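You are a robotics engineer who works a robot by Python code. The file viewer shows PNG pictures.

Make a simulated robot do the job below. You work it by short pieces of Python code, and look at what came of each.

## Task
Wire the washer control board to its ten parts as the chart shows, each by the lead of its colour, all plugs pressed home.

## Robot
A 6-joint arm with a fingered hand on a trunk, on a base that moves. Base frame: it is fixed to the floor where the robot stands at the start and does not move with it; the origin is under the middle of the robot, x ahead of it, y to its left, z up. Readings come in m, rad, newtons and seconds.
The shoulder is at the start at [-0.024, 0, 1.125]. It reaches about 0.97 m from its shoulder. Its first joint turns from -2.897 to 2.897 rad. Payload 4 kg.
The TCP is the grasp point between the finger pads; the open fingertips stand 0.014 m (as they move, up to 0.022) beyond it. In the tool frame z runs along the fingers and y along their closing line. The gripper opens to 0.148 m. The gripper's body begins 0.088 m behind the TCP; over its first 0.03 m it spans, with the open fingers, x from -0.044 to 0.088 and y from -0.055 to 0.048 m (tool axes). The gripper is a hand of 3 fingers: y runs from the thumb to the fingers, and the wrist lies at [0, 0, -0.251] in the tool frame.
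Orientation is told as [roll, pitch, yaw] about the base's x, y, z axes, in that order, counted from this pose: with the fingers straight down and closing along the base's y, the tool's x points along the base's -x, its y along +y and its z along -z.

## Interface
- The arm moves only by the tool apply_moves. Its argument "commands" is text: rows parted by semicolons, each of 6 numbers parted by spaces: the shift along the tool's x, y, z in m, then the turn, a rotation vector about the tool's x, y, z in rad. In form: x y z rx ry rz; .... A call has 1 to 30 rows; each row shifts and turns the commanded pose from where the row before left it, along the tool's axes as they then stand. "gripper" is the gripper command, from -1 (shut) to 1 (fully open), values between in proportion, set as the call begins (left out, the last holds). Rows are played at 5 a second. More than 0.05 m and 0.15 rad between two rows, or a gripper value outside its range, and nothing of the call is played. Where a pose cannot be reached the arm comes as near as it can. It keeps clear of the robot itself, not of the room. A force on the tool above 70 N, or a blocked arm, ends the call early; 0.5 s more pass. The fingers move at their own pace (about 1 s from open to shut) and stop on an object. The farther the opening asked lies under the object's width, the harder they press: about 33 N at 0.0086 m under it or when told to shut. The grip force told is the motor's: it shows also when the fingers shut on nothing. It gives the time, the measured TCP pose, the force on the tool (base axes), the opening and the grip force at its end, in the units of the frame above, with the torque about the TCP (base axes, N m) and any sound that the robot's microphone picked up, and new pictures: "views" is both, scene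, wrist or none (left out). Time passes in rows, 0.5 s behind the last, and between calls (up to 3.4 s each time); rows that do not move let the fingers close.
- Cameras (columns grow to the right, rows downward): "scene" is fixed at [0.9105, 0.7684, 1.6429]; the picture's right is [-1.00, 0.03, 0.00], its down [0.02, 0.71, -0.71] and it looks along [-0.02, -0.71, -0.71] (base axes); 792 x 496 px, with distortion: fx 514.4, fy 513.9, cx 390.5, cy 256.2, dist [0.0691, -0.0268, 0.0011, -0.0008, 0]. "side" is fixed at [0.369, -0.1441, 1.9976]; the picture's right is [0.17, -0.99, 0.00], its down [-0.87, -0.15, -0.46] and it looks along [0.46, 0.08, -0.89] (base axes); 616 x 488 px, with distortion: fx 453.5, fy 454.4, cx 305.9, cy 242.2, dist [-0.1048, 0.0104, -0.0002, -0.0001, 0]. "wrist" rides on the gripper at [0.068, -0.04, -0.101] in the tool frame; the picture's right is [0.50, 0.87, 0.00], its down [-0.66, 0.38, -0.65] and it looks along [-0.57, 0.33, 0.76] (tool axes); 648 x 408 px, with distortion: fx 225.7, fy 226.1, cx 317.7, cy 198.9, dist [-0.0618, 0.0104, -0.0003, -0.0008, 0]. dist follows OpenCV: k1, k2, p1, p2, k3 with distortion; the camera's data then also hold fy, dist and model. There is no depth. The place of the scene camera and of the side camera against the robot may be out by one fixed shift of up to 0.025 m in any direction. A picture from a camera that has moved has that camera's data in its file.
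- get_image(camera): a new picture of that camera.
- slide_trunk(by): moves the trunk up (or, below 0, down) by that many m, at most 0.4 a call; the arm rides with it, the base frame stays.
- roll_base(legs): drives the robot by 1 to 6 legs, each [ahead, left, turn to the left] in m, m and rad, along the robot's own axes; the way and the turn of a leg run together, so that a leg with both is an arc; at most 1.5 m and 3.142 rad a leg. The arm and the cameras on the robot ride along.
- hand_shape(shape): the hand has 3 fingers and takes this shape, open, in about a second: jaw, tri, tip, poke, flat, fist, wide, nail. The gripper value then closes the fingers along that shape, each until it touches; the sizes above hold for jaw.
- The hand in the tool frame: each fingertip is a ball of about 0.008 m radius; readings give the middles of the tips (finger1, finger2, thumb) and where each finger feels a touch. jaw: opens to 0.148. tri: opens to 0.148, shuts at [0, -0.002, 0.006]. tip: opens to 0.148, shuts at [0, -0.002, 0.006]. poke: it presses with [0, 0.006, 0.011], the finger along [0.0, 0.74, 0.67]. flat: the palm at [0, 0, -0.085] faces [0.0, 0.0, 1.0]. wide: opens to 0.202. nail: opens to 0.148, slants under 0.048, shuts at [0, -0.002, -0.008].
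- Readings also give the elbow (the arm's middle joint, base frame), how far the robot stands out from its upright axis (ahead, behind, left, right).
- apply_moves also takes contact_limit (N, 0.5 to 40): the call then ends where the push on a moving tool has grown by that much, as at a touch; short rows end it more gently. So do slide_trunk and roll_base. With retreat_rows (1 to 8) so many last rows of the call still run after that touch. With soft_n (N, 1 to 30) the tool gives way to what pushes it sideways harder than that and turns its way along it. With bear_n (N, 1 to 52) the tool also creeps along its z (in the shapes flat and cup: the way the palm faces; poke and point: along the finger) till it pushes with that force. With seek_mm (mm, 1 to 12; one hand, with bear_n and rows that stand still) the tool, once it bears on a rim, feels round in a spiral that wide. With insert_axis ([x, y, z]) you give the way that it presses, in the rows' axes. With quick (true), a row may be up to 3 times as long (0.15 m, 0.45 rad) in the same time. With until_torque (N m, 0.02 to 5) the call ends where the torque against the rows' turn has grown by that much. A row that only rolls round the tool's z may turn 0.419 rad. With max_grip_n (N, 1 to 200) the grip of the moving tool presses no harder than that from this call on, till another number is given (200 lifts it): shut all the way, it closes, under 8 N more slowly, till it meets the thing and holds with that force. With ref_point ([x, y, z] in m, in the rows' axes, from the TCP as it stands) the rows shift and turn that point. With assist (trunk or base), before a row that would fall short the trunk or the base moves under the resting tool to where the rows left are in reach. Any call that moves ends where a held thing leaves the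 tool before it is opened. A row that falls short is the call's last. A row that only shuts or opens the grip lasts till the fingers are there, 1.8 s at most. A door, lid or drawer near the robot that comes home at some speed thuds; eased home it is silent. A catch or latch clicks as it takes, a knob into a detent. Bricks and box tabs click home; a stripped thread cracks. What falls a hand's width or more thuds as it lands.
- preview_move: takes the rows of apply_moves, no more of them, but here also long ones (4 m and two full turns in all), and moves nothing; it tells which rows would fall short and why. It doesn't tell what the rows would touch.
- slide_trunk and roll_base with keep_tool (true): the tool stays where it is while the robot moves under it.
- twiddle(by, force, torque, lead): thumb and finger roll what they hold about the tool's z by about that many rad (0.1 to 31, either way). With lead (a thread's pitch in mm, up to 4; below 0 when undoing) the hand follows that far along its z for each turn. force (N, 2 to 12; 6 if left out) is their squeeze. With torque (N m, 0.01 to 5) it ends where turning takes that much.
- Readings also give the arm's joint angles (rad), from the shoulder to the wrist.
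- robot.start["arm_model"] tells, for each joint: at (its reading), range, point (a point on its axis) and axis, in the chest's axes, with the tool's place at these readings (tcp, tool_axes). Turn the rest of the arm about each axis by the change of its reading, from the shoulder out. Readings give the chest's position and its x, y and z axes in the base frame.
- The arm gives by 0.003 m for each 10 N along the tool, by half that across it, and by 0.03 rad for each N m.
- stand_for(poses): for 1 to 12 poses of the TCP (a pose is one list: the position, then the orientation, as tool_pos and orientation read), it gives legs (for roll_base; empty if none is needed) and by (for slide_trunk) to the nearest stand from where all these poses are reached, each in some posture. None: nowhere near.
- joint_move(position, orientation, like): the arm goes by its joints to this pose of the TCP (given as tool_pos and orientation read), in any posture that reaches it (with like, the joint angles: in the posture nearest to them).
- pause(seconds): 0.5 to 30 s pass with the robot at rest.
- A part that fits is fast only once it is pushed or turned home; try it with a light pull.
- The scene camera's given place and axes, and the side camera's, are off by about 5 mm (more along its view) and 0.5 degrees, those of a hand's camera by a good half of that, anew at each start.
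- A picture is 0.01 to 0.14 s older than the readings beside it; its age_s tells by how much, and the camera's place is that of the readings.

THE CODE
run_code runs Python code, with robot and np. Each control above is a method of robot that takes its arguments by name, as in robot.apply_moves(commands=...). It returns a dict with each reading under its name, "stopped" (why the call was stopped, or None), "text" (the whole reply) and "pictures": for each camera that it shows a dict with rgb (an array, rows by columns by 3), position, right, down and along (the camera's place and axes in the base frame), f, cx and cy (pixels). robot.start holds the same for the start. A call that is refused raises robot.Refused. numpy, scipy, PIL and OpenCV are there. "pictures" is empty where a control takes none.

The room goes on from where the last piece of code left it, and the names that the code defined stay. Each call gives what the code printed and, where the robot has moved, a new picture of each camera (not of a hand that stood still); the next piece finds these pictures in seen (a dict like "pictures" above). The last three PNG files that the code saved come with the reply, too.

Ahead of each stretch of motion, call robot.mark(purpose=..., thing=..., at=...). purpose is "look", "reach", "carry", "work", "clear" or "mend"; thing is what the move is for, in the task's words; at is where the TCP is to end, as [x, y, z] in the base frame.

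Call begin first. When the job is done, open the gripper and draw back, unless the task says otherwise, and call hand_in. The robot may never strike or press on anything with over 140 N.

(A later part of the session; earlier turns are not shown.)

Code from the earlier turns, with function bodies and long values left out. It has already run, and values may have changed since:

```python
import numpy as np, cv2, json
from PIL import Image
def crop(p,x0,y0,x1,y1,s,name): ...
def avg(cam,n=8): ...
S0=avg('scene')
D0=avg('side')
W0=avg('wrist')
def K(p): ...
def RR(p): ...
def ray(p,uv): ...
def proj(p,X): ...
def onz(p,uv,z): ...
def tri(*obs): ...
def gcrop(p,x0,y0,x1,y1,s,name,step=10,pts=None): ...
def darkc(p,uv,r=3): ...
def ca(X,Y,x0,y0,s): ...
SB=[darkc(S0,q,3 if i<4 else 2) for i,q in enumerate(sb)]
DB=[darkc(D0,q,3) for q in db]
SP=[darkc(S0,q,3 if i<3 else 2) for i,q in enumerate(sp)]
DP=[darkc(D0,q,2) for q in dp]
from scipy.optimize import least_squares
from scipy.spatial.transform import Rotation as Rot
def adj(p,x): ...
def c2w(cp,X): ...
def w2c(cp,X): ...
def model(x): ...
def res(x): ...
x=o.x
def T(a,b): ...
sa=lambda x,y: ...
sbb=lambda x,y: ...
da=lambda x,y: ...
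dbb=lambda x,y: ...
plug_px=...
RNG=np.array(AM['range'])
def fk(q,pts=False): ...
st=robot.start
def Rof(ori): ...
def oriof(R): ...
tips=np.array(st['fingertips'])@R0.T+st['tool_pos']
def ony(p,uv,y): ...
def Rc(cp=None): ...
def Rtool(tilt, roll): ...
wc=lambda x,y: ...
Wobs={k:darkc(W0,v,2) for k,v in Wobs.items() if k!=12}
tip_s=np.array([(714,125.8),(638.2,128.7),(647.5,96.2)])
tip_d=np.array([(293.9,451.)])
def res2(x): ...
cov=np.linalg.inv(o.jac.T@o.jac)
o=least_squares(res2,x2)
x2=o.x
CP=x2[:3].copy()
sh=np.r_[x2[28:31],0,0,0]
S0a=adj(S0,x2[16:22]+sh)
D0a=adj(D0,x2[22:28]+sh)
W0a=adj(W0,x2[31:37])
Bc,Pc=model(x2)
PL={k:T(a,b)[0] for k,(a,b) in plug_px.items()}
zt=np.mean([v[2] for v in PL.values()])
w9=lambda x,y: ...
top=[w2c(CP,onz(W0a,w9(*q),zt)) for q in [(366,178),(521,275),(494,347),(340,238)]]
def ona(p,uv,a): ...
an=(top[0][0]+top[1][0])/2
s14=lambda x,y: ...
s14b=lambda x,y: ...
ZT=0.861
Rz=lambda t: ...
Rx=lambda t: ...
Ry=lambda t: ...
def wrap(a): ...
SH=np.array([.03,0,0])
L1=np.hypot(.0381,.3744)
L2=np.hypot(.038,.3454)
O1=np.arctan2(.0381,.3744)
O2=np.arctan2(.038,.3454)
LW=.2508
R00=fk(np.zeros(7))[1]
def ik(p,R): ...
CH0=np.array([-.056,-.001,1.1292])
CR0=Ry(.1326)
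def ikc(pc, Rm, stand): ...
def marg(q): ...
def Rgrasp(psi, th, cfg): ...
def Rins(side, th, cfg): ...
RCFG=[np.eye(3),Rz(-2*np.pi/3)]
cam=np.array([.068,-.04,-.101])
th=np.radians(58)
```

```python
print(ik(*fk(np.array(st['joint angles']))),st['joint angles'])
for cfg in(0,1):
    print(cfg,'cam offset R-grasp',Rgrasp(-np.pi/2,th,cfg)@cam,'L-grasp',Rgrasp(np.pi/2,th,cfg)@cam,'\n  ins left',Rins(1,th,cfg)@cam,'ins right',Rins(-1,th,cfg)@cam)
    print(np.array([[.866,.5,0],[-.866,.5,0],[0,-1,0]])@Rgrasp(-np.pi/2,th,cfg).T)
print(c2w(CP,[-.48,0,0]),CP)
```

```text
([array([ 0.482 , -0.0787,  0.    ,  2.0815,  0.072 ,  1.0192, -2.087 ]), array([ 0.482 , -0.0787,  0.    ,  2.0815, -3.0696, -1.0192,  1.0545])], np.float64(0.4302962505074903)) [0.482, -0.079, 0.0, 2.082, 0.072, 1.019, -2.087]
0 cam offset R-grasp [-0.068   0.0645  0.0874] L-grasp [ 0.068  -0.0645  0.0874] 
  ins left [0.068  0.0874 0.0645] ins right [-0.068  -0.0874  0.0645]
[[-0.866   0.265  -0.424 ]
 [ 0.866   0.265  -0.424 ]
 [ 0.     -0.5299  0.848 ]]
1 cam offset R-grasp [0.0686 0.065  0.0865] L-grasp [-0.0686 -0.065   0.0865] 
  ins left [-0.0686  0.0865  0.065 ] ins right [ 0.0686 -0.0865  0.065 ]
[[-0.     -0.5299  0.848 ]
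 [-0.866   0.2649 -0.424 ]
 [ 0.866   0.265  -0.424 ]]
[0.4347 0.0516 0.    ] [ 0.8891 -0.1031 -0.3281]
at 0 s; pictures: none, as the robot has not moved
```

```python
LAST=robot.start;LOG=[]
def upd(r):
    global LAST
    LAST=r;LOG.append({k:v for k,v in r.items() if k!='pictures'});return r
def leg_to(a,l,h=0.):
    x,y,hd=LAST['robot x, y, heading'];t=c2w(CP,[a,l,0]);d=(Rz(hd).T@(t-[x,y,0]))[:2];dh=wrap(CP[2]+h-hd)
    if abs(dh)>1e-4:
        V=np.array([[np.sin(dh),-(1-np.cos(dh))],[1-np.cos(dh),np.sin(dh)]])/dh;d=np.linalg.solve(V,d)
    return [float(d[0]),float(d[1]),float(dh)]
lg=leg_to(-.478,-.07);print(lg)
tp=c2w(CP,np.array([-.478,-.07,0])+LAST['tool_pos'])
robot.mark(purpose='reach',thing='brown lead',at=[float(v) for v in tp])
r=upd(robot.roll_base(legs=[lg]));print(r['text'])
print(w2c(CP,r['robot x, y, heading']))
```

```text
[0.4108464637546558, 0.05223844566792443, -0.3291439596854886]
time_s: 2.8
tool_pos: [0.6436, -0.2612, 1.0984]
orientation: [0.0, 0.0, -0.329]
wrist_force: [-0.3, -0.7, -0.8]
moment: [0.0, 0.0, 0.02]
finger_gap: 0.1479
grip_force: 0.0
shape: jaw
fingertips: [[0.0705, 0.0407, 0.0061], [-0.0714, 0.0407, 0.0061], [-0.0006, -0.0816, 0.006]]
joint angles: [0.482, -0.079, 0.0, 2.082, 0.072, 1.021, -2.087]
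elbow: [0.4315, -0.028, 1.4962]
trunk travel left (down, up): [-0.275, 0.042]
robot x, y, heading: [0.3999, -0.0139, -0.327]
stands out: [0.391, 0.278, 0.362, 0.26]
chest position: [0.35, 0.0043, 1.1295]
chest axes: [[0.9384, -0.3191, -0.1327], [0.3219, 0.9468, -0.0001], [0.1257, -0.0426, 0.9912]]
[-0.4918 -0.0732 -0.327 ]
at 3 s; pictures: scene, wrist, side
```

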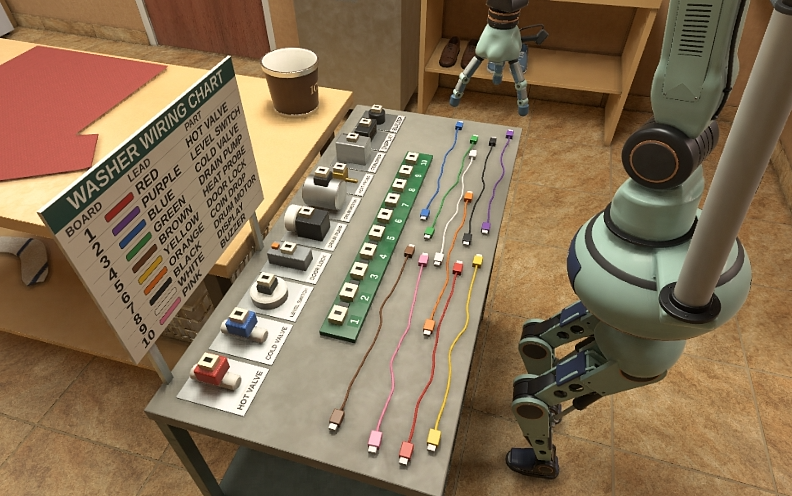

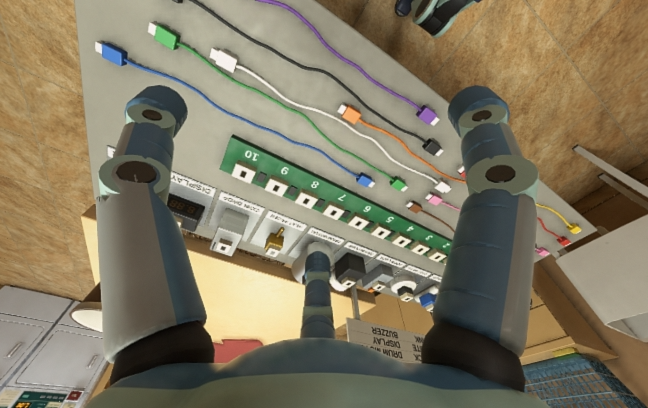

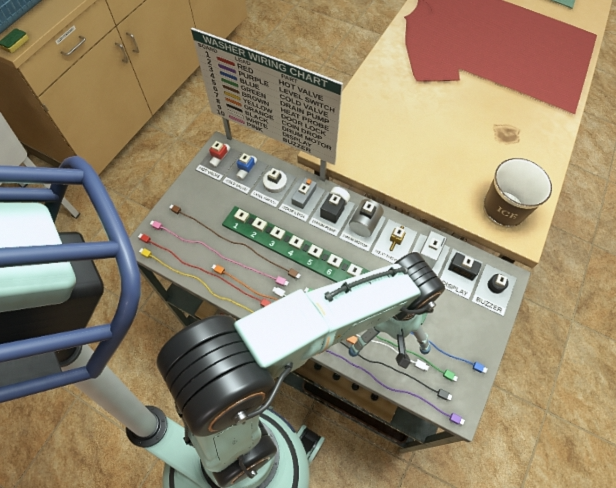

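```python
W1=avg('wrist',5);S1=avg('scene',3)
def adjc(p,x):
    # correction given in the camera's own axes
    R=RR(p).T;return adj(p,np.r_[R@x[:3],R@x[3:6]])
X=c2w(CP,np.r_[Bc,Pc]);pl=c2w(CP,np.array(list(PL.values())))
gcrop(W1,200,130,470,320,5,'a.png',step=20,pts=proj(W1,np.r_[X,pl]))
def tool(r=None):
    r=LAST if r is None else r
    return np.array(r['tool_pos']),Rof(r['orientation'])
p,R=tool();tips1=np.array(LAST['fingertips'])@R.T+p
gcrop(S1,430,0,570,130,8,'b.png',pts=proj({**S0a},tips1))
gcrop(W1,0,0,648,408,2,'c.png',step=50,pts=proj(W1,tips1))
print(R.T@(W1['position']-p),R.T@RR(W1).T);p0,R0=tool(robot.start);print(R0.T@(W0['position']-p0),R0.T@RR(W0).T)
```

```text
[ 0.0691 -0.0394 -0.1018] [[ 0.5007 -0.6562 -0.5644]
 [ 0.8656  0.3782  0.3282]
 [-0.0018 -0.6529  0.7574]]
[ 0.068  -0.0385 -0.1014] [[ 0.4999 -0.6556 -0.5659]
 [ 0.8661  0.3788  0.3263]
 [ 0.0005 -0.6533  0.7572]]
at 3 s; pictures: a.png, b.png, c.png
```

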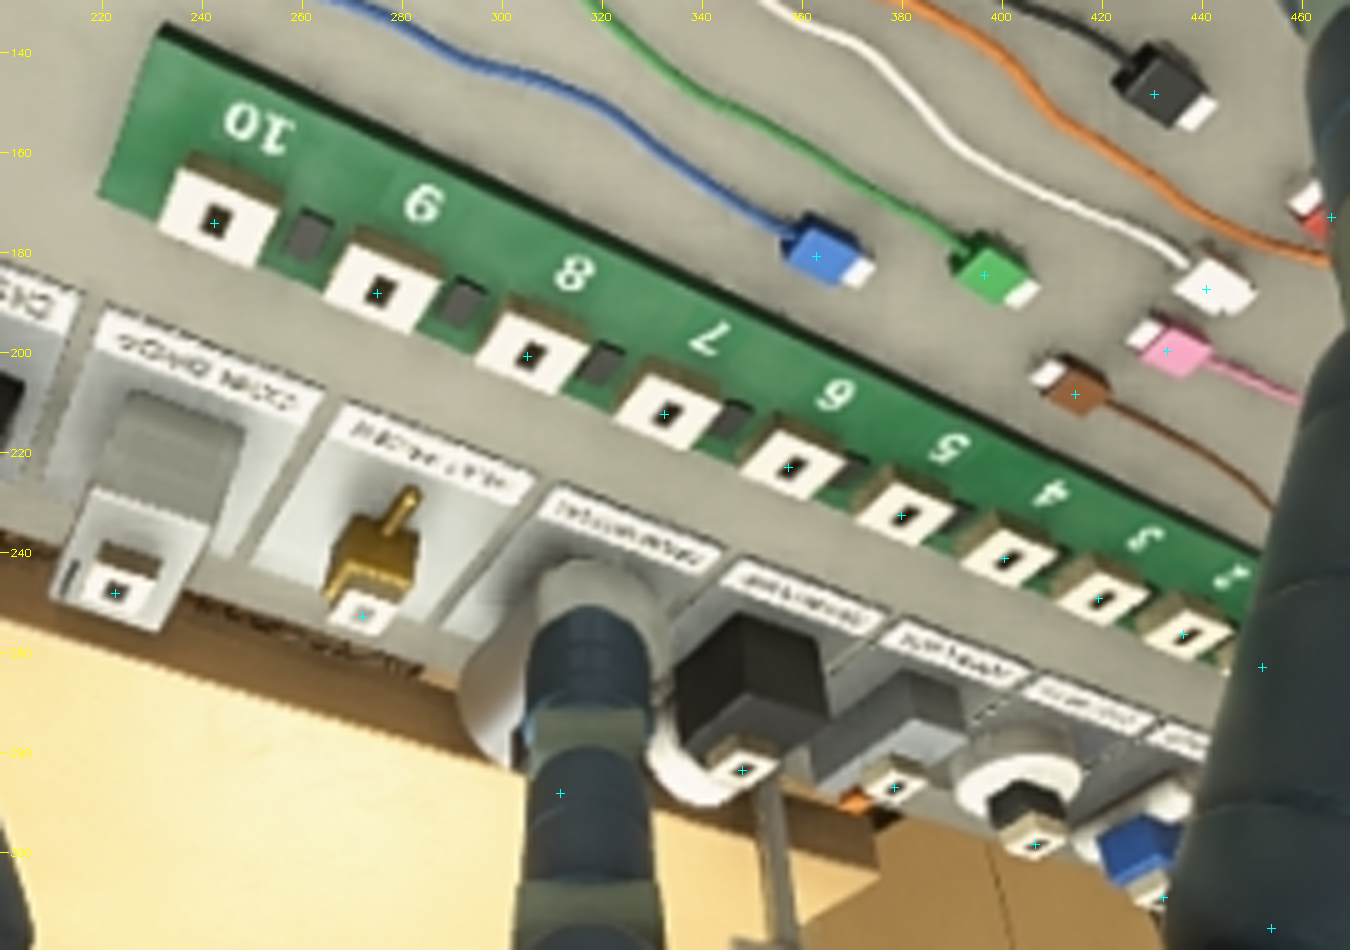

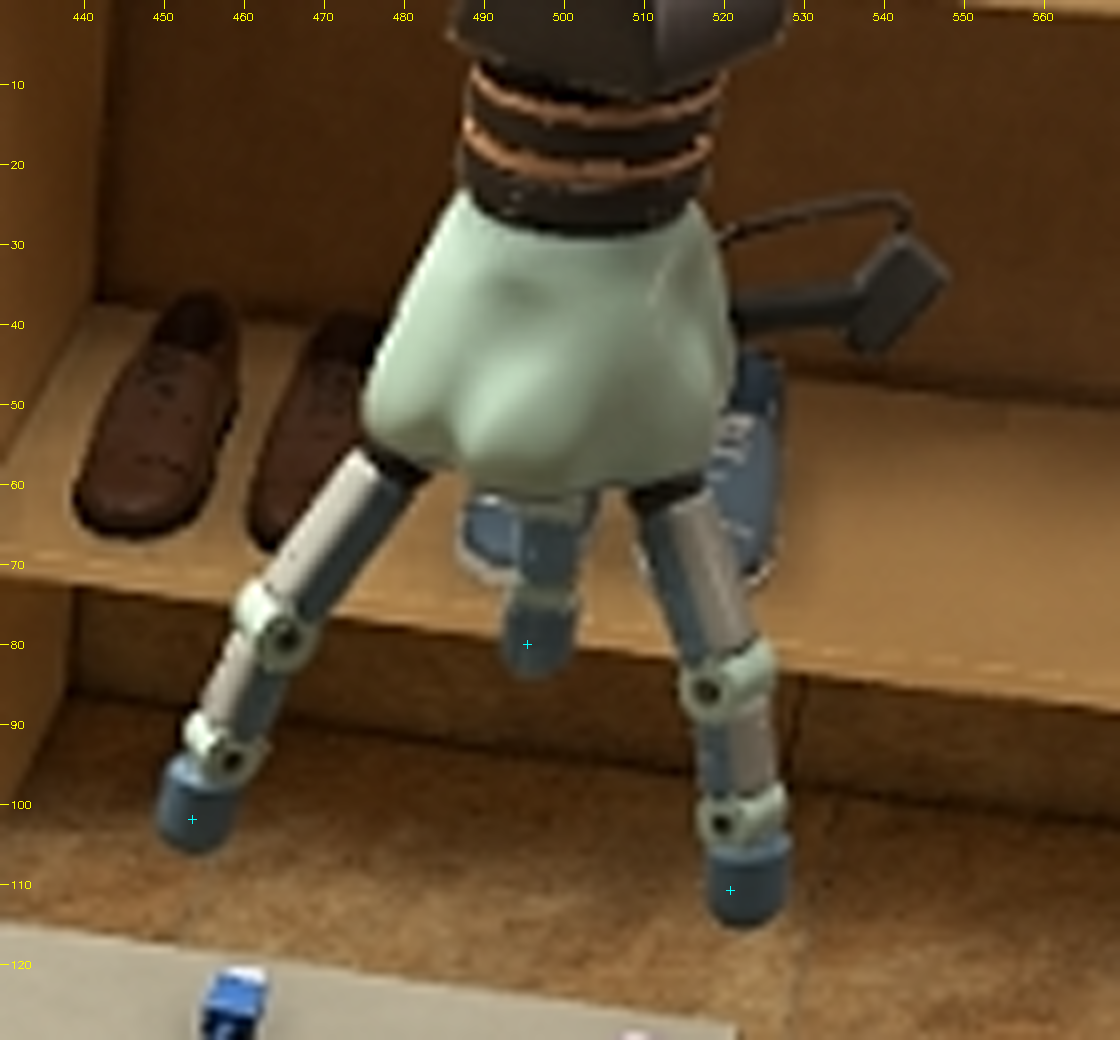

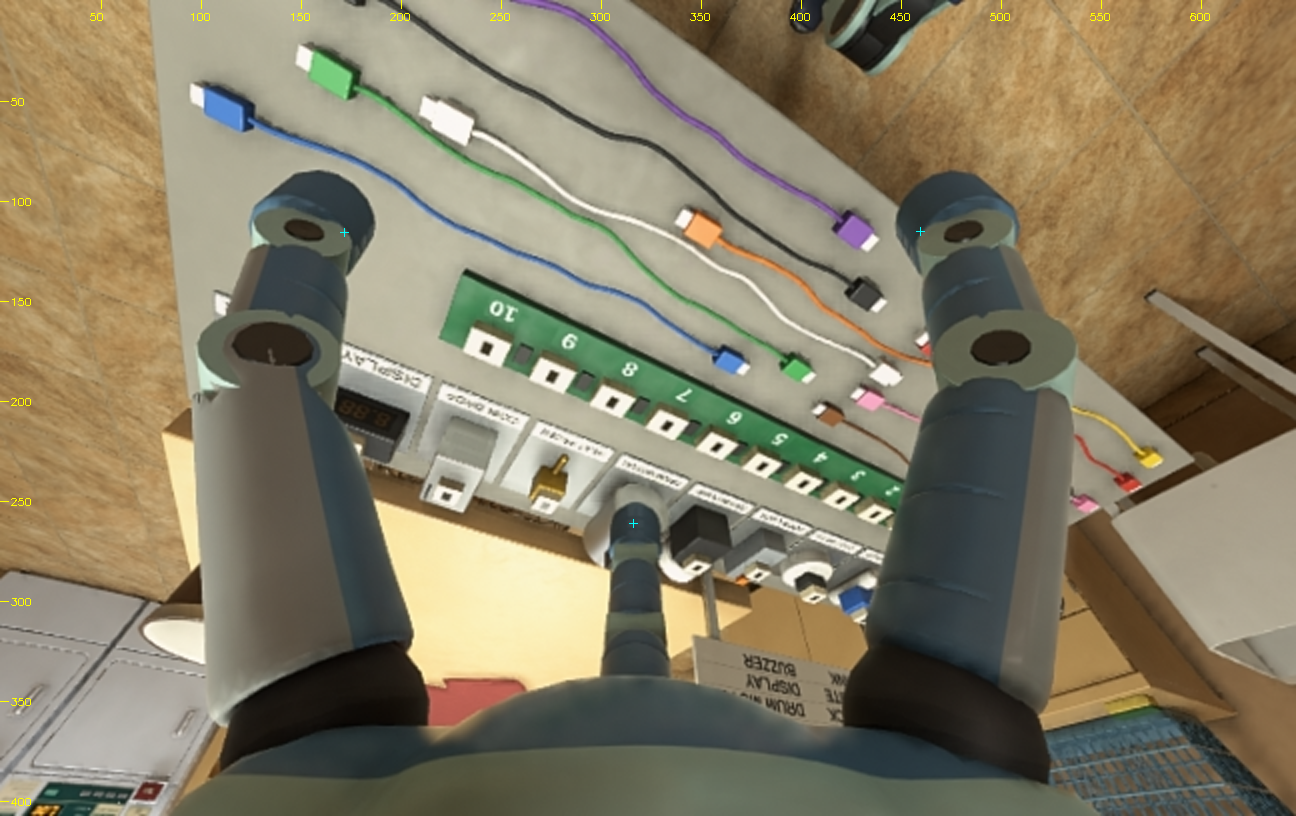

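```python
from scipy.spatial.transform import Slerp
from scipy.ndimage import gaussian_filter1d
def toolc(r=None):
    p,R=tool(r);return w2c(CP,p),Rc().T@R
def stand():
    x,y,h=LAST['robot x, y, heading'];s=w2c(CP,[x,y,0]);return np.array([s[0],s[1],wrap(h-CP[2])])
def plan(wps,step=.04,wstep=.13,blend=.8,start=None,nmin=1):
    """wps: list of (pos,R) in the cart frame -> list of poses, eased and with rounded corners"""
    W=[toolc() if start is None else start]+[(np.array(p,float),R) for p,R in wps]
    s=[0.]
    for (p0,R0),(p1,R1) in zip(W,W[1:]):
        s.append(s[-1]+max(np.linalg.norm(p1-p0)/step,Rot.from_matrix(R0.T@R1).magnitude()/wstep,1e-3))
    s=np.array(s);Lc=s[-1];sl=Slerp(s,Rot.from_matrix([w[1] for w in W]));Pw=np.array([w[0] for w in W])
    n=max(nmin,int(np.ceil(Lc+(1.0 if Lc>2 else 0))))
    if n>3:
        v=np.ones(n);v[0]=v[-1]=.5
    else: v=np.ones(n)
    u=np.minimum(np.cumsum(v)/v.sum()*Lc,Lc)
    def pos(t): return np.array([np.interp(t,s,Pw[:,k]) for k in range(3)]).T
    out=[]
    for t in u:
        b=min(blend,t,Lc-t);out.append((pos(t+np.linspace(-b,b,9)).mean(0),sl(t).as_matrix()))
    return W[0],out
def rows_of(start,poses):
    p,R=start;rows=[]
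    for q,Q in poses:
        rows.append(np.r_[R.T@(q-p),Rot.from_matrix(R.T@Q).as_rotvec()]);p,R=q,Q
    return rows
def fmt(rows): return '; '.join(' '.join('%.5f'%v for v in r) for r in rows)
def checkik(poses,stnd=None):
    stnd=stand() if stnd is None else stnd
    q=np.array(LAST['joint angles']);m=9;dm=0;jump=0
    for p,R in poses:
        s,d=ikc(p,R,stnd);dm=max(dm,d)
        if not s: return 'unreachable %.3f'%d
        qn=min(s,key=lambda v:np.abs(v-q).sum());jump=max(jump,np.abs(qn-q).max());q=qn;m=min(m,marg(q))
    return 'margin %.2f reach %.3f jump %.2f'%(m,dm,jump)
def gv(gap): return float(np.clip(2*gap/.148-1,-1,1))
def show(r=None):
    r=LAST if r is None else r
    p,R=toolc(r);print('t',r['time_s'],'tcp',p,'F',Rc().T@np.array(r['wrist_force']),'M',Rc().T@np.array(r['moment']),'gap',r['finger_gap'],'grip',r['grip_force'],'stopped',r['stopped'])
    known=('time_s','tool_pos','orientation','wrist_force','moment','finger_gap','grip_force','shape','joint angles','elbow','trunk travel','robot x','stands out','chest')
    for ln in r['text'].split('\n'):
        if not ln.startswith(known): print('   ',ln)
def go(wps,gap=None,step=.04,wstep=.13,blend=.8,hold=0,dry=False,nmin=1,**kw):
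    s0,poses=plan(wps,step,wstep,blend,nmin=nmin);rows=rows_of(s0,poses)+[np.zeros(6)]*hold
    ck=checkik(poses);print(len(rows),'rows',ck)
    if dry: return poses
    assert not ck.startswith('unreach')
    if gap is not None: kw['gripper']=gv(gap)
    for i in range(0,len(rows),30):
        r=upd(robot.apply_moves(commands=fmt(rows[i:i+30]),**kw))
        if r['stopped']: break
    show();p,R=toolc();print('    err mm',(p-poses[-1][0])*1e3,'rad',Rot.from_matrix(R@poses[-1][1].T).as_rotvec())
    return r
def mark(purpose,thing,pc): robot.mark(purpose=purpose,thing=thing,at=[float(v) for v in c2w(CP,pc)])
def pinch_pt(cfg,r=.0185): return RCFG[cfg].T@np.array([0,r/2,.006])
TH=np.radians(55)
Rg=Rgrasp(-np.pi/2,TH,0)
tgt=np.r_[PL['brownR'][:2],ZT+.045]-Rg@pinch_pt(0)
mark('reach','brown lead, right plug',tgt)
print(robot.preview_move(commands=fmt(rows_of(*plan([(tgt,Rg)]))))['text'])
r=go([(tgt,Rg)],gap=.030)
```

```text
every row is in reach
fingertips at the last pose, as now bent (base frame): [[0.767, 0.016, 0.88], [0.902, -0.03, 0.88], [0.812, -0.074, 0.981]]
10 rows margin 0.38 reach 0.554 jump 0.30
t 5.3 tcp [-0.0815  0.0519  0.9198] F [ 0.1007 -0.9164 -0.5   ] M [-0.0093 -0.0348 -0.01  ] gap 0.0285 grip 0.1 stopped None
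    fingertips: [[0.0129, 0.0082, 0.0036], [-0.0129, 0.0077, 0.0035], [0.0007, -0.0201, 0.0043]]
    joints allow a turn about the tool's z of: [3.316, -2.443]
    err mm [ 0.3337 -3.1948  2.7814] rad [-0.0061  0.001   0.0011]
at 5 s; pictures: scene, wrist, side
```

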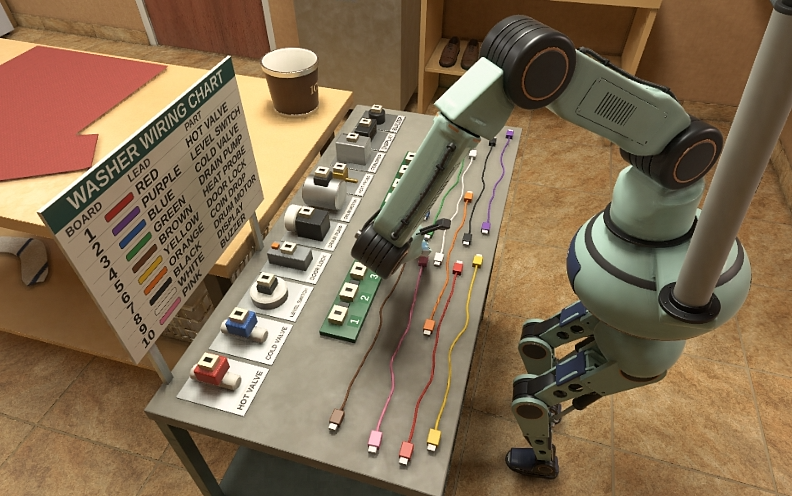

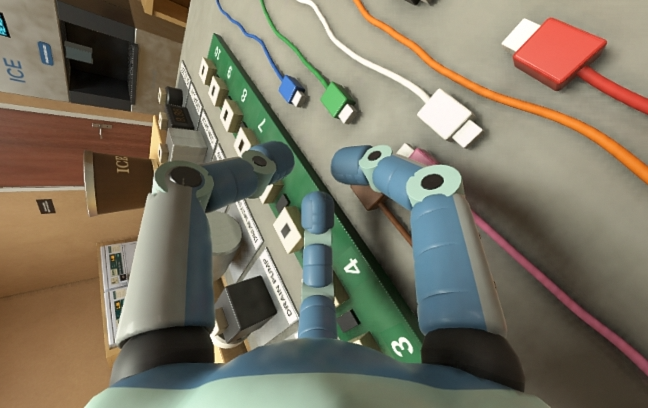

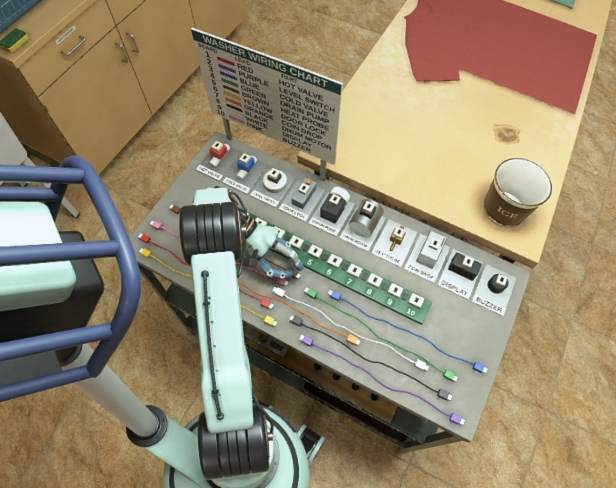

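```python
r=upd(robot.pause(seconds=.5));show();print(r['text'])
W2=avg('wrist',5);S2=avg('scene',3);D2=avg('side',3)
p,R=tool();tips2=np.array(LAST['fingertips'])@R.T+p
print(R.T@(W2['position']-p),R.T@RR(W2).T)
X=c2w(CP,np.r_[Bc,Pc]);pl=c2w(CP,np.array(list(PL.values())))
gcrop(W2,140,20,620,360,3,'a.png',step=20,pts=proj(W2,np.r_[X[:10],pl,tips2]))
gcrop(D2,215,205,325,305,10,'b.png',pts=proj(D0a,tips2))
gcrop(S2,380,200,470,290,10,'c.png',pts=proj(S0a,tips2))
```

```text
t 5.8 tcp [-0.0815  0.052   0.9199] F [-0.5076  0.2497 -0.8   ] M [0.0095 0.0032 0.02  ] gap 0.0294 grip 0.0 stopped None
    mean force: [0.13, 0.04, 0.25]
    fingertips: [[0.0189, 0.0113, 0.006], [-0.0192, 0.0115, 0.0064], [0.0, -0.0237, 0.006]]
time_s: 5.8
tool_pos: [0.8287, -0.0276, 0.9199]
orientation: [-0.961, 0.0, -0.327]
wrist_force: [-0.4, 0.4, -0.8]
mean force: [0.13, 0.04, 0.25]
moment: [0.01, 0.0, 0.02]
finger_gap: 0.0294
grip_force: 0.0
shape: jaw
fingertips: [[0.0189, 0.0113, 0.006], [-0.0192, 0.0115, 0.0064], [0.0, -0.0237, 0.006]]
joint angles: [-0.649, 0.799, 0.0, 1.641, -0.787, 1.417, -0.426]
elbow: [0.6871, 0.079, 1.3256]
trunk travel left (down, up): [-0.275, 0.042]
robot x, y, heading: [0.4003, -0.014, -0.327]
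stands out: [0.467, 0.278, 0.392, 0.26]
chest position: [0.3498, 0.0043, 1.1294]
chest axes: [[0.9384, -0.3191, -0.1322], [0.322, 0.9467, 0.0], [0.1252, -0.0426, 0.9912]]
[ 0.0699 -0.0376 -0.101 ] [[ 0.501  -0.6543 -0.5665]
 [ 0.8654  0.38    0.3266]
 [ 0.0015 -0.6539  0.7565]]
Traceback (most recent call last):
  File "code14", line 7, in <module>
    gcrop(W2,140,20,620,360,3,'a.png',step=20,pts=proj(W2,np.r_[X[:10],pl,tips2]))
    ~~~~~^^^^^^^^^^^^^^^^^^^^^^^^^^^^^^^^^^^^^^^^^^^^^^^^^^^^^^^^^^^^^^^^^^^^^^^^^
  File "code2", line 37, in gcrop
    cv2.drawMarker(a,(int((u-x0+.5)*s),int((v-y0+.5)*s)),(0,255,255),cv2.MARKER_CROSS,9,1)
    ~~~~~~~~~~~~~~^^^^^^^^^^^^^^^^^^^^^^^^^^^^^^^^^^^^^^^^^^^^^^^^^^^^^^^^^^^^^^^^^^^^^^^^
cv2.error: OpenCV(4.12.0) :-1: error: (-5:Bad argument) in function 'drawMarker'
> Overload resolution failed:
>  - Can't parse 'position'. Sequence item with index 0 has a wrong type
>  - Can't parse 'position'. Sequence item with index 0 has a wrong type
at 6 s; pictures: scene, wrist, side
```

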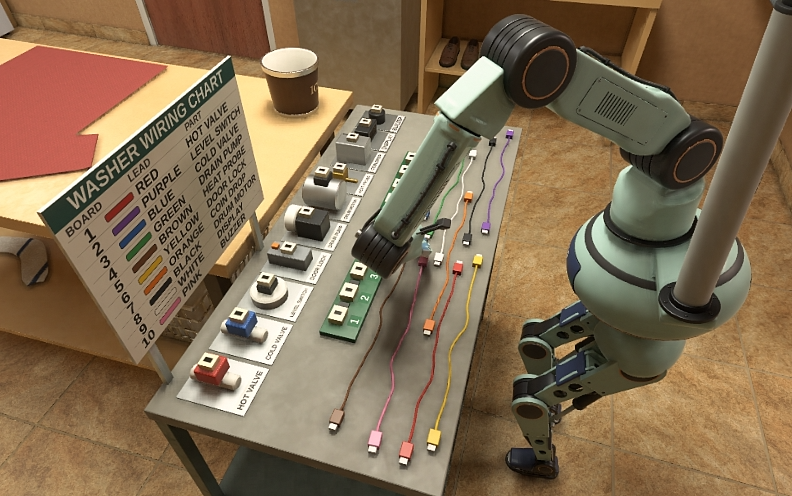

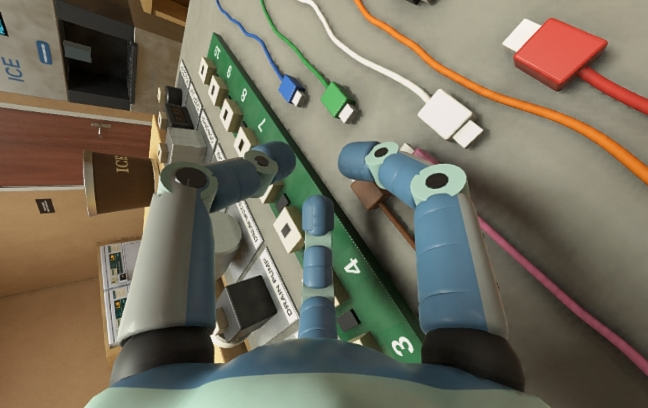

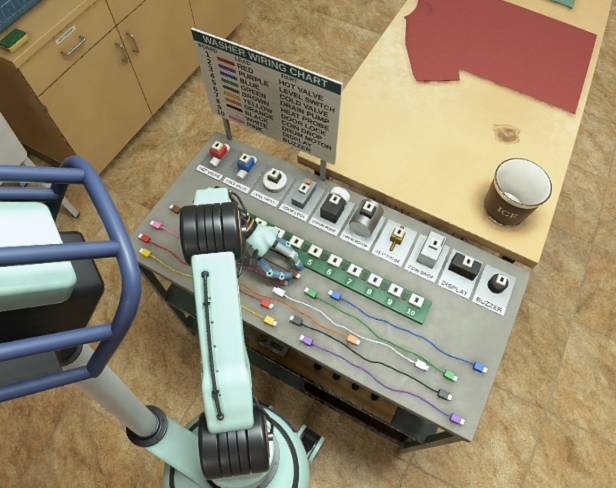

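```python
_g=gcrop
def gcrop(p,x0,y0,x1,y1,s,name,step=10,pts=None):
    if pts is not None: pts=[q for q in pts if x0<=q[0]<x1 and y0<=q[1]<y1]
    return _g(p,x0,y0,x1,y1,s,name,step,pts)
gcrop(W2,140,20,620,360,3,'a.png',step=20,pts=proj(W2,np.r_[X[:10],pl,tips2]))
gcrop(D2,215,205,325,305,10,'b.png',pts=proj(D0a,tips2))
gcrop(W2,220,110,460,280,6,'c.png',pts=proj(W2,np.r_[X[:10],pl,tips2]))
```

```text
at 6 s; pictures: a.png, b.png, c.png
```

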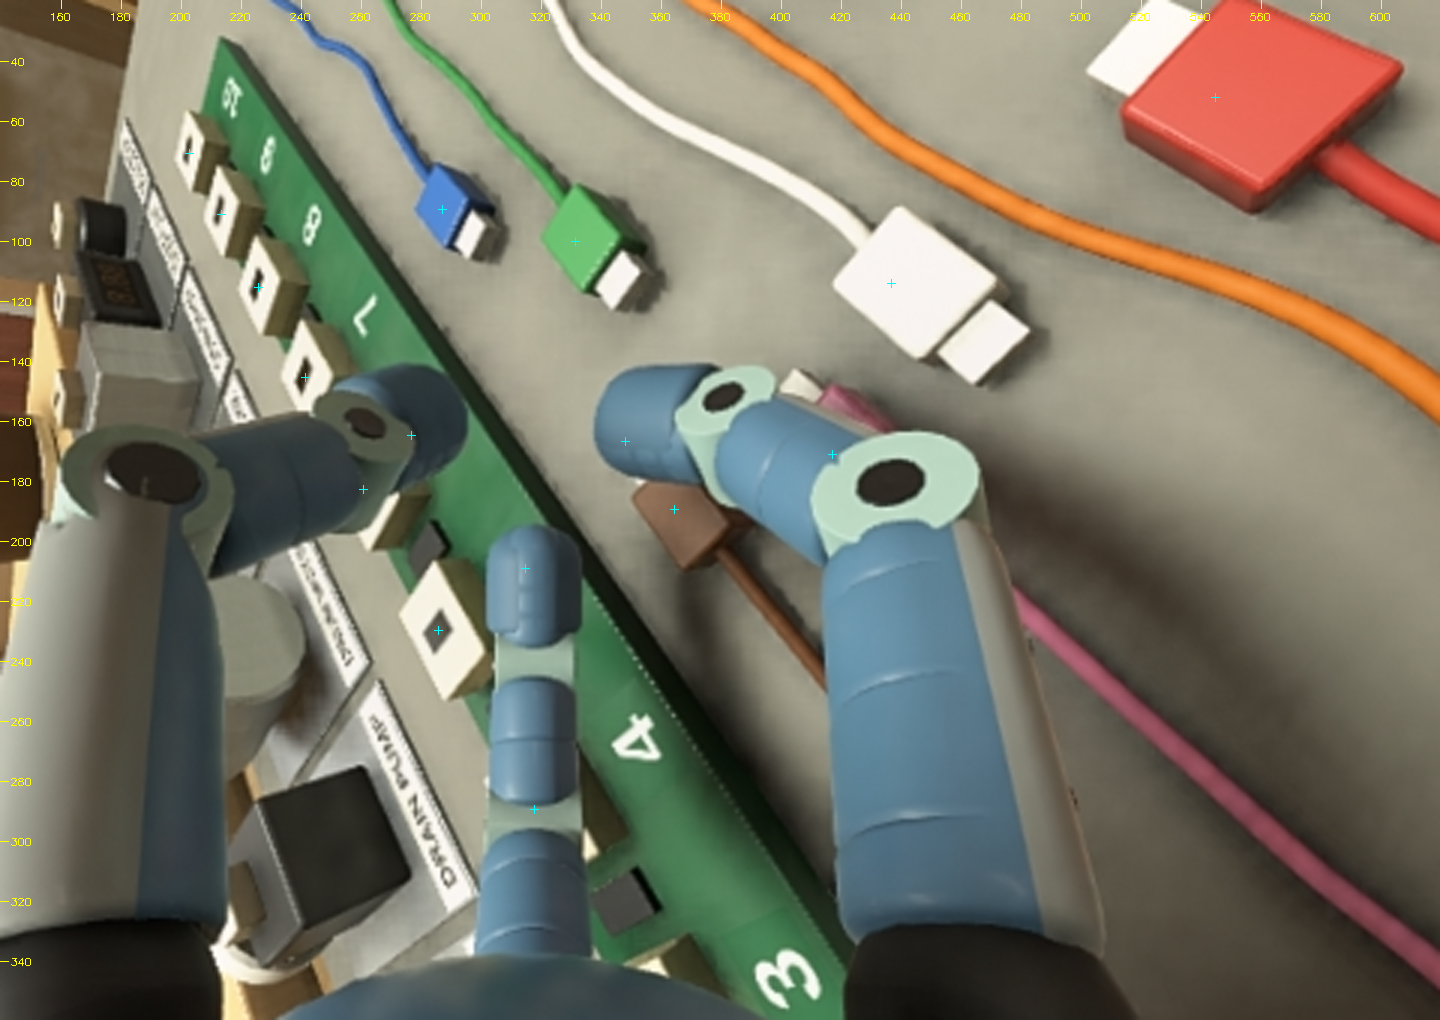

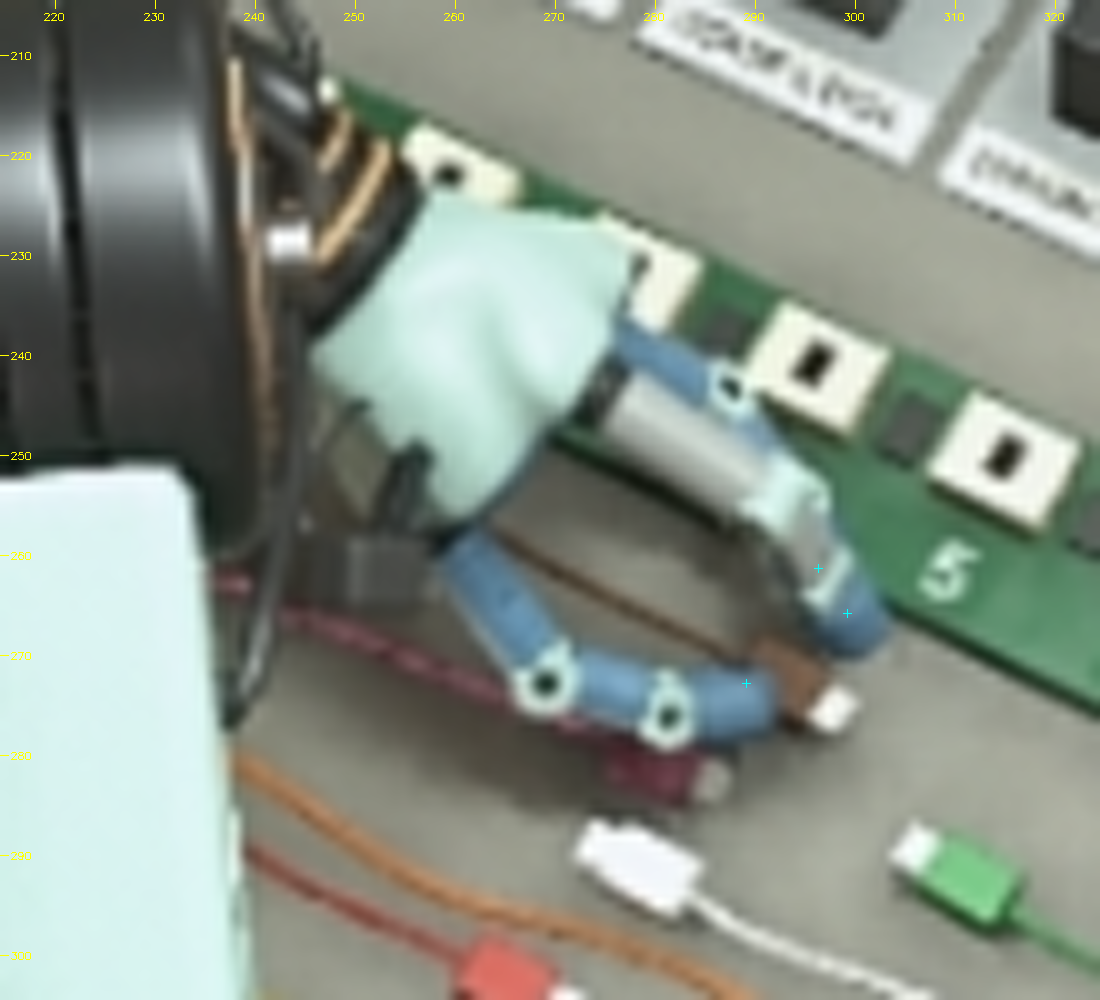

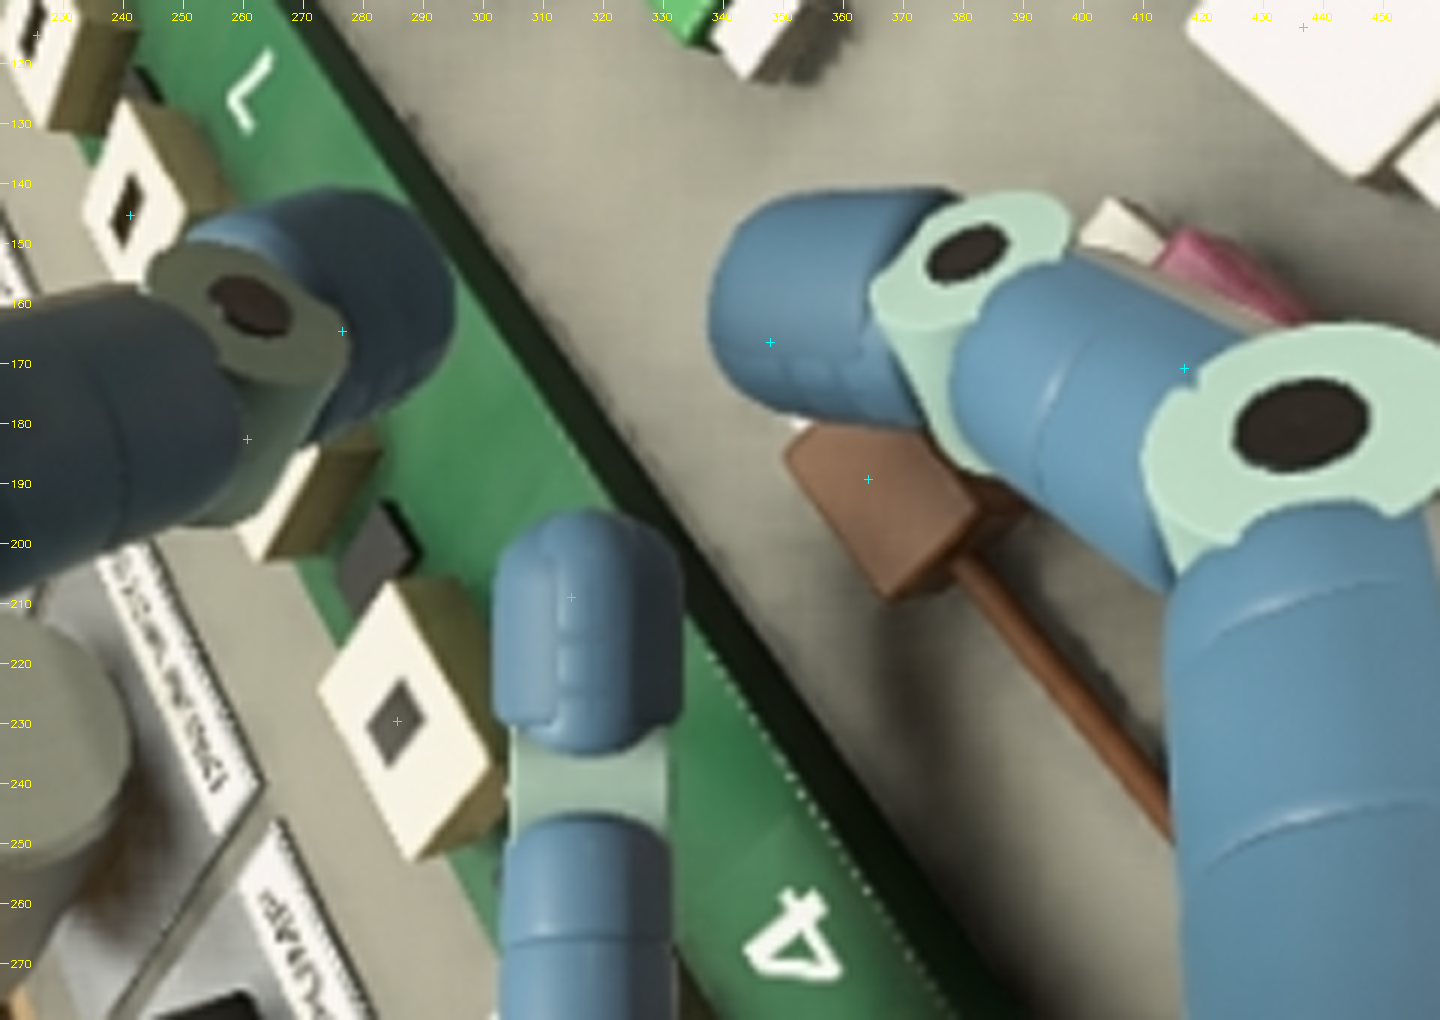

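```python
CAMN=dict(W2);CAMN['position']=np.array([.0685,-.0395,-.101]);Rm=R.T@RR(W2).T
CAMN['right'],CAMN['down'],CAMN['along']=Rm.T
FD={'f1':np.array([.866,.5,0]),'f2':np.array([-.866,.5,0]),'th':np.array([0,-1.,0])}
def onfinger(uv,f,off):
    o,d=ray(CAMN,uv);rad=FD[f];n=np.cross([0,0,1],rad);n*=np.sign(n@o)
    Xp=o+d*(off-n@o)/(n@d);return np.round([Xp@rad,Xp[2]],4)
print('f1 distal',onfinger((380.5,151.5),'f1',.0085),'mid',onfinger((436.5,180),'f1',.0095))
print('th distal',onfinger((261,160.5),'th',.0085),'mid',onfinger((190.5,178),'th',.0095))
print('open: f1',onfinger((481.5,115),'f1',.0085),onfinger((500,173),'f1',.0095),'th',onfinger((151.5,114.5),'th',.0085),onfinger((136,172),'th',.0095))
c6=lambda x,y:ca(x,y,220,110,6)
print('f1 outline',[onfinger(c6(*q),'f1',0) for q in[(940,188),(800,193),(735,230),(708,310),(730,375),(800,418),(910,432)]])
print('th outline',[onfinger(c6(*q),'th',0) for q in[(230,225),(340,187),(420,213),(457,290),(440,360),(380,412),(320,440)]])
print('f1 prox',[onfinger(ca(*q,140,20,3),'f1',0) for q in[(840,920),(1105,940),(825,600),(1000,560)]])
# plug size from the close view
c3=lambda x,y:ca(x,y,140,20,3)
print('white top',np.array([w2c(CP,onz(W2,c3(*q),zt)) for q in[(900,205),(1002,283),(922,361),(833,285)]]))
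print('white nose',np.array([w2c(CP,onz(W2,c3(*q),zt-.0015)) for q in[(993,299),(1030,330),(977,384),(937,349)]]))
print('green top',np.array([w2c(CP,onz(W2,c3(*q),zt)) for q in[(576,184),(626,230),(580,294),(540,238)]]))
print('red top',np.array([w2c(CP,onz(W2,c3(*q),zt)) for q in[(1404,68),(1256,200),(1120,108)]]))
print('brown top',np.array([w2c(CP,onz(W2,c6(*q),zt)) for q in[(785,457),(888,602),(980,512)]]))
```

```text
f1 distal [ 0.0391 -0.0064] mid [ 0.0524 -0.0394]
th distal [ 0.035  -0.0114] mid [ 0.0548 -0.0402]
open: f1 [ 0.0808 -0.0132] [ 0.0686 -0.0468] th [ 0.0811 -0.014 ] [ 0.0684 -0.0465]
f1 outline [array([0.0391, 0.0194]), array([0.0258, 0.0314]), array([0.018 , 0.0304]), array([0.0138, 0.0175]), array([0.0152, 0.0048]), array([ 0.021, -0.006]), array([ 0.0296, -0.0138])]
th outline [array([0.0385, 0.0122]), array([0.03  , 0.0285]), array([0.0211, 0.0313]), array([0.0157, 0.0198]), array([0.0163, 0.0064]), array([ 0.021 , -0.0052]), array([ 0.0254, -0.0123])]
f1 prox [array([ 0.0313, -0.0792]), array([ 0.0498, -0.0845]), array([ 0.0407, -0.0445]), array([ 0.0595, -0.0475])]
white top [[-0.1568  0.0477  0.8714]
 [-0.1568  0.0718  0.8714]
 [-0.1396  0.0716  0.8714]
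 [-0.1393  0.0479  0.8714]]
white nose [[-0.1542  0.0723  0.8699]
 [-0.154   0.0806  0.8699]
 [-0.1426  0.0811  0.8699]
 [-0.1426  0.0715  0.8699]]
green top [[-0.1182 -0.0281  0.8714]
 [-0.1187 -0.0049  0.8714]
 [-0.0988 -0.0063  0.8714]
 [-0.101  -0.0298  0.8714]]
red top [[-0.2016  0.0891  0.8714]
 [-0.1834  0.0894  0.8714]
 [-0.1847  0.0656  0.8714]]
brown top [[-0.074   0.0444  0.8714]
 [-0.0732  0.0673  0.8714]
 [-0.0896  0.0675  0.8714]]
at 6 s; pictures: none, as the robot has not moved
```

```python
from scipy.ndimage import map_coordinates, gaussian_filter
def fproj(c,X):
    Y=(np.atleast_2d(X)-c['position'])@RR(c).T;z=np.maximum(Y[:,2],1e-4);x=Y[:,0]/z;y=Y[:,1]/z;r2=np.minimum(x*x+y*y,6)
    k1,k2,p1,p2,k3=c['dist'];f=1+k1*r2+k2*r2*r2
    return np.c_[c['f']*(x*f+2*p1*x*y+p2*(r2+2*x*x))+c['cx'],c['fy']*(y*f+p1*(r2+2*y*y)+2*p2*x*y)+c['cy']]
def incart(c,cp=None):
    cp=CP if cp is None else cp
    q=dict(c);q['position']=w2c(cp,c['position']);Rm=Rc(cp).T
    U,_,Vt=np.linalg.svd(RR(c));M=U@Vt
    q['right'],q['down'],q['along']=M@Rm.T
    return q
def box_edges(c,h,eye,faces=None):
    """visible edges of a box (centre c, half sizes h) for an eye in the box's frame: (A,B,silhouette?)"""
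    out=[];vis={(k,s):s*(eye[k]-c[k])>h[k] for k in range(3) for s in(-1,1)}
    for k in range(3):
        i,j=[m for m in range(3) if m!=k]
        for si in(-1,1):
            for sj in(-1,1):
                if faces is not None and (i,si) not in faces and (j,sj) not in faces: continue
                if vis[i,si] or vis[j,sj]:
                    A=np.array(c,float);A[i]+=si*h[i];A[j]+=sj*h[j];B=A.copy();A[k]-=h[k];B[k]+=h[k]
                    out.append((A,B,(k,si,sj)))
    return out
def hitbox(eye,P,c,h):
    d=P-eye;d=np.where(np.abs(d)<1e-9,1e-9,d);t1=(np.array(c)-h-eye)/d;t2=(np.array(c)+h-eye)/d
    tn=np.minimum(t1,t2).max(1);tf=np.maximum(t1,t2).min(1);return (tn<tf)&(tn<1)&(tf>0)
def finger_caps(tips):
    caps=[]
    for t,f in zip(np.array(tips),('f1','f2','th')):
        e=FD[f];r=t@e;z=np.array([0,0,1.])
        dj=np.interp(r,[.008,.023,.082],[.025,.037,.081])*e+np.interp(r,[.008,.023,.082],[-.007,-.009,-.0135])*z
        mj=np.interp(r,[.008,.023,.082],[.047,.054,.0685])*e+np.interp(r,[.008,.023,.082],[-.037,-.040,-.0467])*z
        caps+=[(t+e*.001+z*.002,dj,.0105),(dj,mj,.011),(mj,.041*e-.09*z,.0125)]
    return caps
def segdist(P0,P1,A,B):
    # distance between segments P0(n,3)-P1(n,3) and A-B
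    d1=P1-P0;d2=B-A;r=P0-A;a=(d1*d1).sum(-1);e=d2@d2+1e-12;f=r@d2;c=(d1*r).sum(-1);b=d1@d2
    s=np.clip((b*f-c*e)/np.maximum(a*e-b*b,1e-14),0,1);t=np.clip((b*s+f)/e,0,1);s=np.clip((b*t-c)/a,0,1)
    return np.linalg.norm(P0+d1*s[:,None]-A-np.outer(t,d2),axis=1)
CAMP=np.array([.068,-.040,-.101]);_a=np.array([-.5657,.3266,.7572]);_r=np.array([.5,.866,0]);CAMR=np.c_[_r,np.cross(_a,_r),_a]
def hidden(c,X,mg=.001):
    if 'tips' not in c: return np.zeros(len(X),bool)
    Y=(X-c['position'])@RR(c).T@CAMR.T+CAMP;E=np.tile(CAMP,(len(X),1));h=fproj(c,X)[:,1]>335
    for A,B,rad in finger_caps(c['tips']): h|=segdist(E,Y,A,B)<rad+mg
    return h
def search(c,X,Dv,rng,sig=.6):
    if ('sm',sig) not in c: c['sm',sig]=gaussian_filter(c['rgb'].astype(np.float32),(sig,sig,0))
    im=c['sm',sig];u=fproj(c,X);t=fproj(c,X+Dv*1e-4)-u;t/=np.linalg.norm(t,axis=1)[:,None]+1e-12;n=np.c_[-t[:,1],t[:,0]]
    s=np.arange(-rng-.5,rng+.51,.25);pts=u[:,None]+n[:,None]*s[None,:,None]
    v=0
    for o in(-.7,0,.7):
        pp=pts+t[:,None]*o;v=v+np.stack([map_coordinates(im[...,k],[pp[...,1],pp[...,0]],order=1,mode='nearest') for k in range(3)],-1)/3
    g=np.linalg.norm(v[:,4:]-v[:,:-4],axis=2);ss=s[2:-2];gw=g*np.exp(-.5*(ss/(rng*1.0))**2);k=gw.argmax(1);i=np.arange(len(u))
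    w=np.clip(g-.7*g[i,k][:,None],0,None)*(np.abs(ss[None]-ss[k][:,None])<=1.0);off=(w*ss).sum(1)/(w.sum(1)+1e-9)
    H,Wd=im.shape[:2];ok=(g[i,k]>9)&(k>0)&(k<len(ss)-1)&(u[:,0]>3)&(u[:,0]<Wd-4)&(u[:,1]>3)&(u[:,1]<H-4)
    return u+n*off[:,None],n,ok,g[i,k]
DIM=dict(bw=.0172,bl=.0238,bt=.0105,nw=.0118,nl=.0085,nt=.007)
def plug_boxes(d=None):
    d=DIM if d is None else d   # plug frame: x toward the nose, y across the width, z across the thickness; origin at the body's middle
    return [(np.zeros(3),np.array([d['bl'],d['bw'],d['bt']])/2),(np.array([d['bl']/2+d['nl']/2,0,0]),np.array([d['nl'],d['nw'],d['nt']])/2)]
def plug_samples(c,p,R,faces=None,n=7):
    eye=R.T@(c['position']-p);bx=plug_boxes();S=[]
    for b,(cc,h) in enumerate(bx):
        for A,B,key in box_edges(cc,h,eye,faces):
            k=key[0]
            if b==1 and k!=0 and A[0]<cc[0]: continue
            m=max(3,int(n*2*h[k]/.02+.5));ts=np.linspace(.15,.85,m);Pp=A+np.outer(ts,B-A)
            ok=~hitbox(eye,Pp,bx[1-b][0],bx[1-b][1]-1e-4)&~hidden(c,Pp@R.T+p,0.)
            if b==0: ok&=segdist(np.tile(eye,(m,1)),Pp,np.array([-h[0],0,0]),np.array([-.04,0,0]))>.0028
            S+=[(b,*((q-cc)/h),k) for q in Pp[ok]]
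    return np.array(S).reshape(-1,5)
def plug_pts(S,p,R,d=None):
    bx=plug_boxes(d);b=S[:,0].astype(int);C=np.array([bx[0][0],bx[1][0]])[b];H=np.array([bx[0][1],bx[1][1]])[b]
    return (C+S[:,1:4]*H)@R.T+p,np.eye(3)[S[:,4].astype(int)]@R.T
SD=dict(Ba=.0275,Bl=.033,Pa=.026,Pl=.022,ha=.0134,hl=.008)
def sock_samples(idx,n=5):
    S=[]
    for i in idx:
        for hole in(0,1):
            for k in(0,1):
                for s in(-1,1):
                    for t in np.linspace(-.7,.7,n if not hole else 3):
                        q=[0,0];q[k]=t;q[1-k]=s;S.append((i,hole,q[0],q[1],k))
    return np.array(S)
def sock_pts(S,SK,sd=None):
    sd=SD if sd is None else sd
    i=S[:,0].astype(int);H=np.where(S[:,1:2]>0,[[sd['ha'],sd['hl']]],np.where(S[:,0:1]<10,[[sd['Ba'],sd['Bl']]],[[sd['Pa'],sd['Pl']]]))/2
    return SK[i]+np.c_[S[:,2:4]*H,np.zeros(len(S))],np.eye(3)[S[:,4].astype(int)]
SK=np.r_[Bc,Pc]
def wire(c,segs,box,s,name,dots=None,step=10):
    x0,y0,x1,y1=box;a=gcrop(c,x0,y0,x1,y1,s,None,step)
    for A,B,col in segs:
        u=fproj(c,np.linspace(A,B,5))
        if np.abs(u).max()<3000: cv2.polylines(a,[np.round(((u-[x0,y0])+.5)*s*8).astype(np.int32)],False,col,1,cv2.LINE_AA,3)
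    if dots is not None:
        for u in dots: cv2.circle(a,tuple(int(v) for v in((u-[x0,y0])+.5)*s),2,(255,0,255),-1)
    if name: Image.fromarray(a).save(name)
    return a
def plug_segs(c,p,R,col=(0,255,255)):
    eye=R.T@(c['position']-p);return [(R@A+p,R@B+p,col) for cc,h in plug_boxes() for A,B,_ in box_edges(cc,h,eye)]
def sock_segs(idx,col=(255,0,0)):
    o=[]
    for i in idx:
        for a,l in[((SD['Ba'],SD['Bl']) if i<10 else (SD['Pa'],SD['Pl'])),(SD['ha'],SD['hl'])]:
            q=[SK[i]+[sa_*a/2,sl_*l/2,0] for sa_,sl_ in[(-1,-1),(1,-1),(1,1),(-1,1)]];o+=[(q[k],q[(k+1)%4],col) for k in range(4)]
    return o
W0['tips']=robot.start['fingertips'];W1['tips']=robot.start['fingertips'];W2['tips']=LAST['fingertips']
PP={k:np.array([v[0],v[1],np.pi/2 if k[-1]=='L' else -np.pi/2]) for k,v in PL.items()}
def flat(v,zt_=None): return np.array([v[0],v[1],(ZT if zt_ is None else zt_)+DIM['bt']/2]),Rz(v[2])
for nm,c,box,s in[('a.png',incart(W2),(180,0,620,300),3),('b.png',incart(W1),(200,90,470,320),5),('c.png',incart(S0a),(180,200,500,480),4)]:
    wire(c,sock_segs(range(20))+sum([plug_segs(c,*flat(v)) for v in PP.values()],[]),box,s,nm,step=20)
```

```text
at 6 s; pictures: a.png, b.png, c.png
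```

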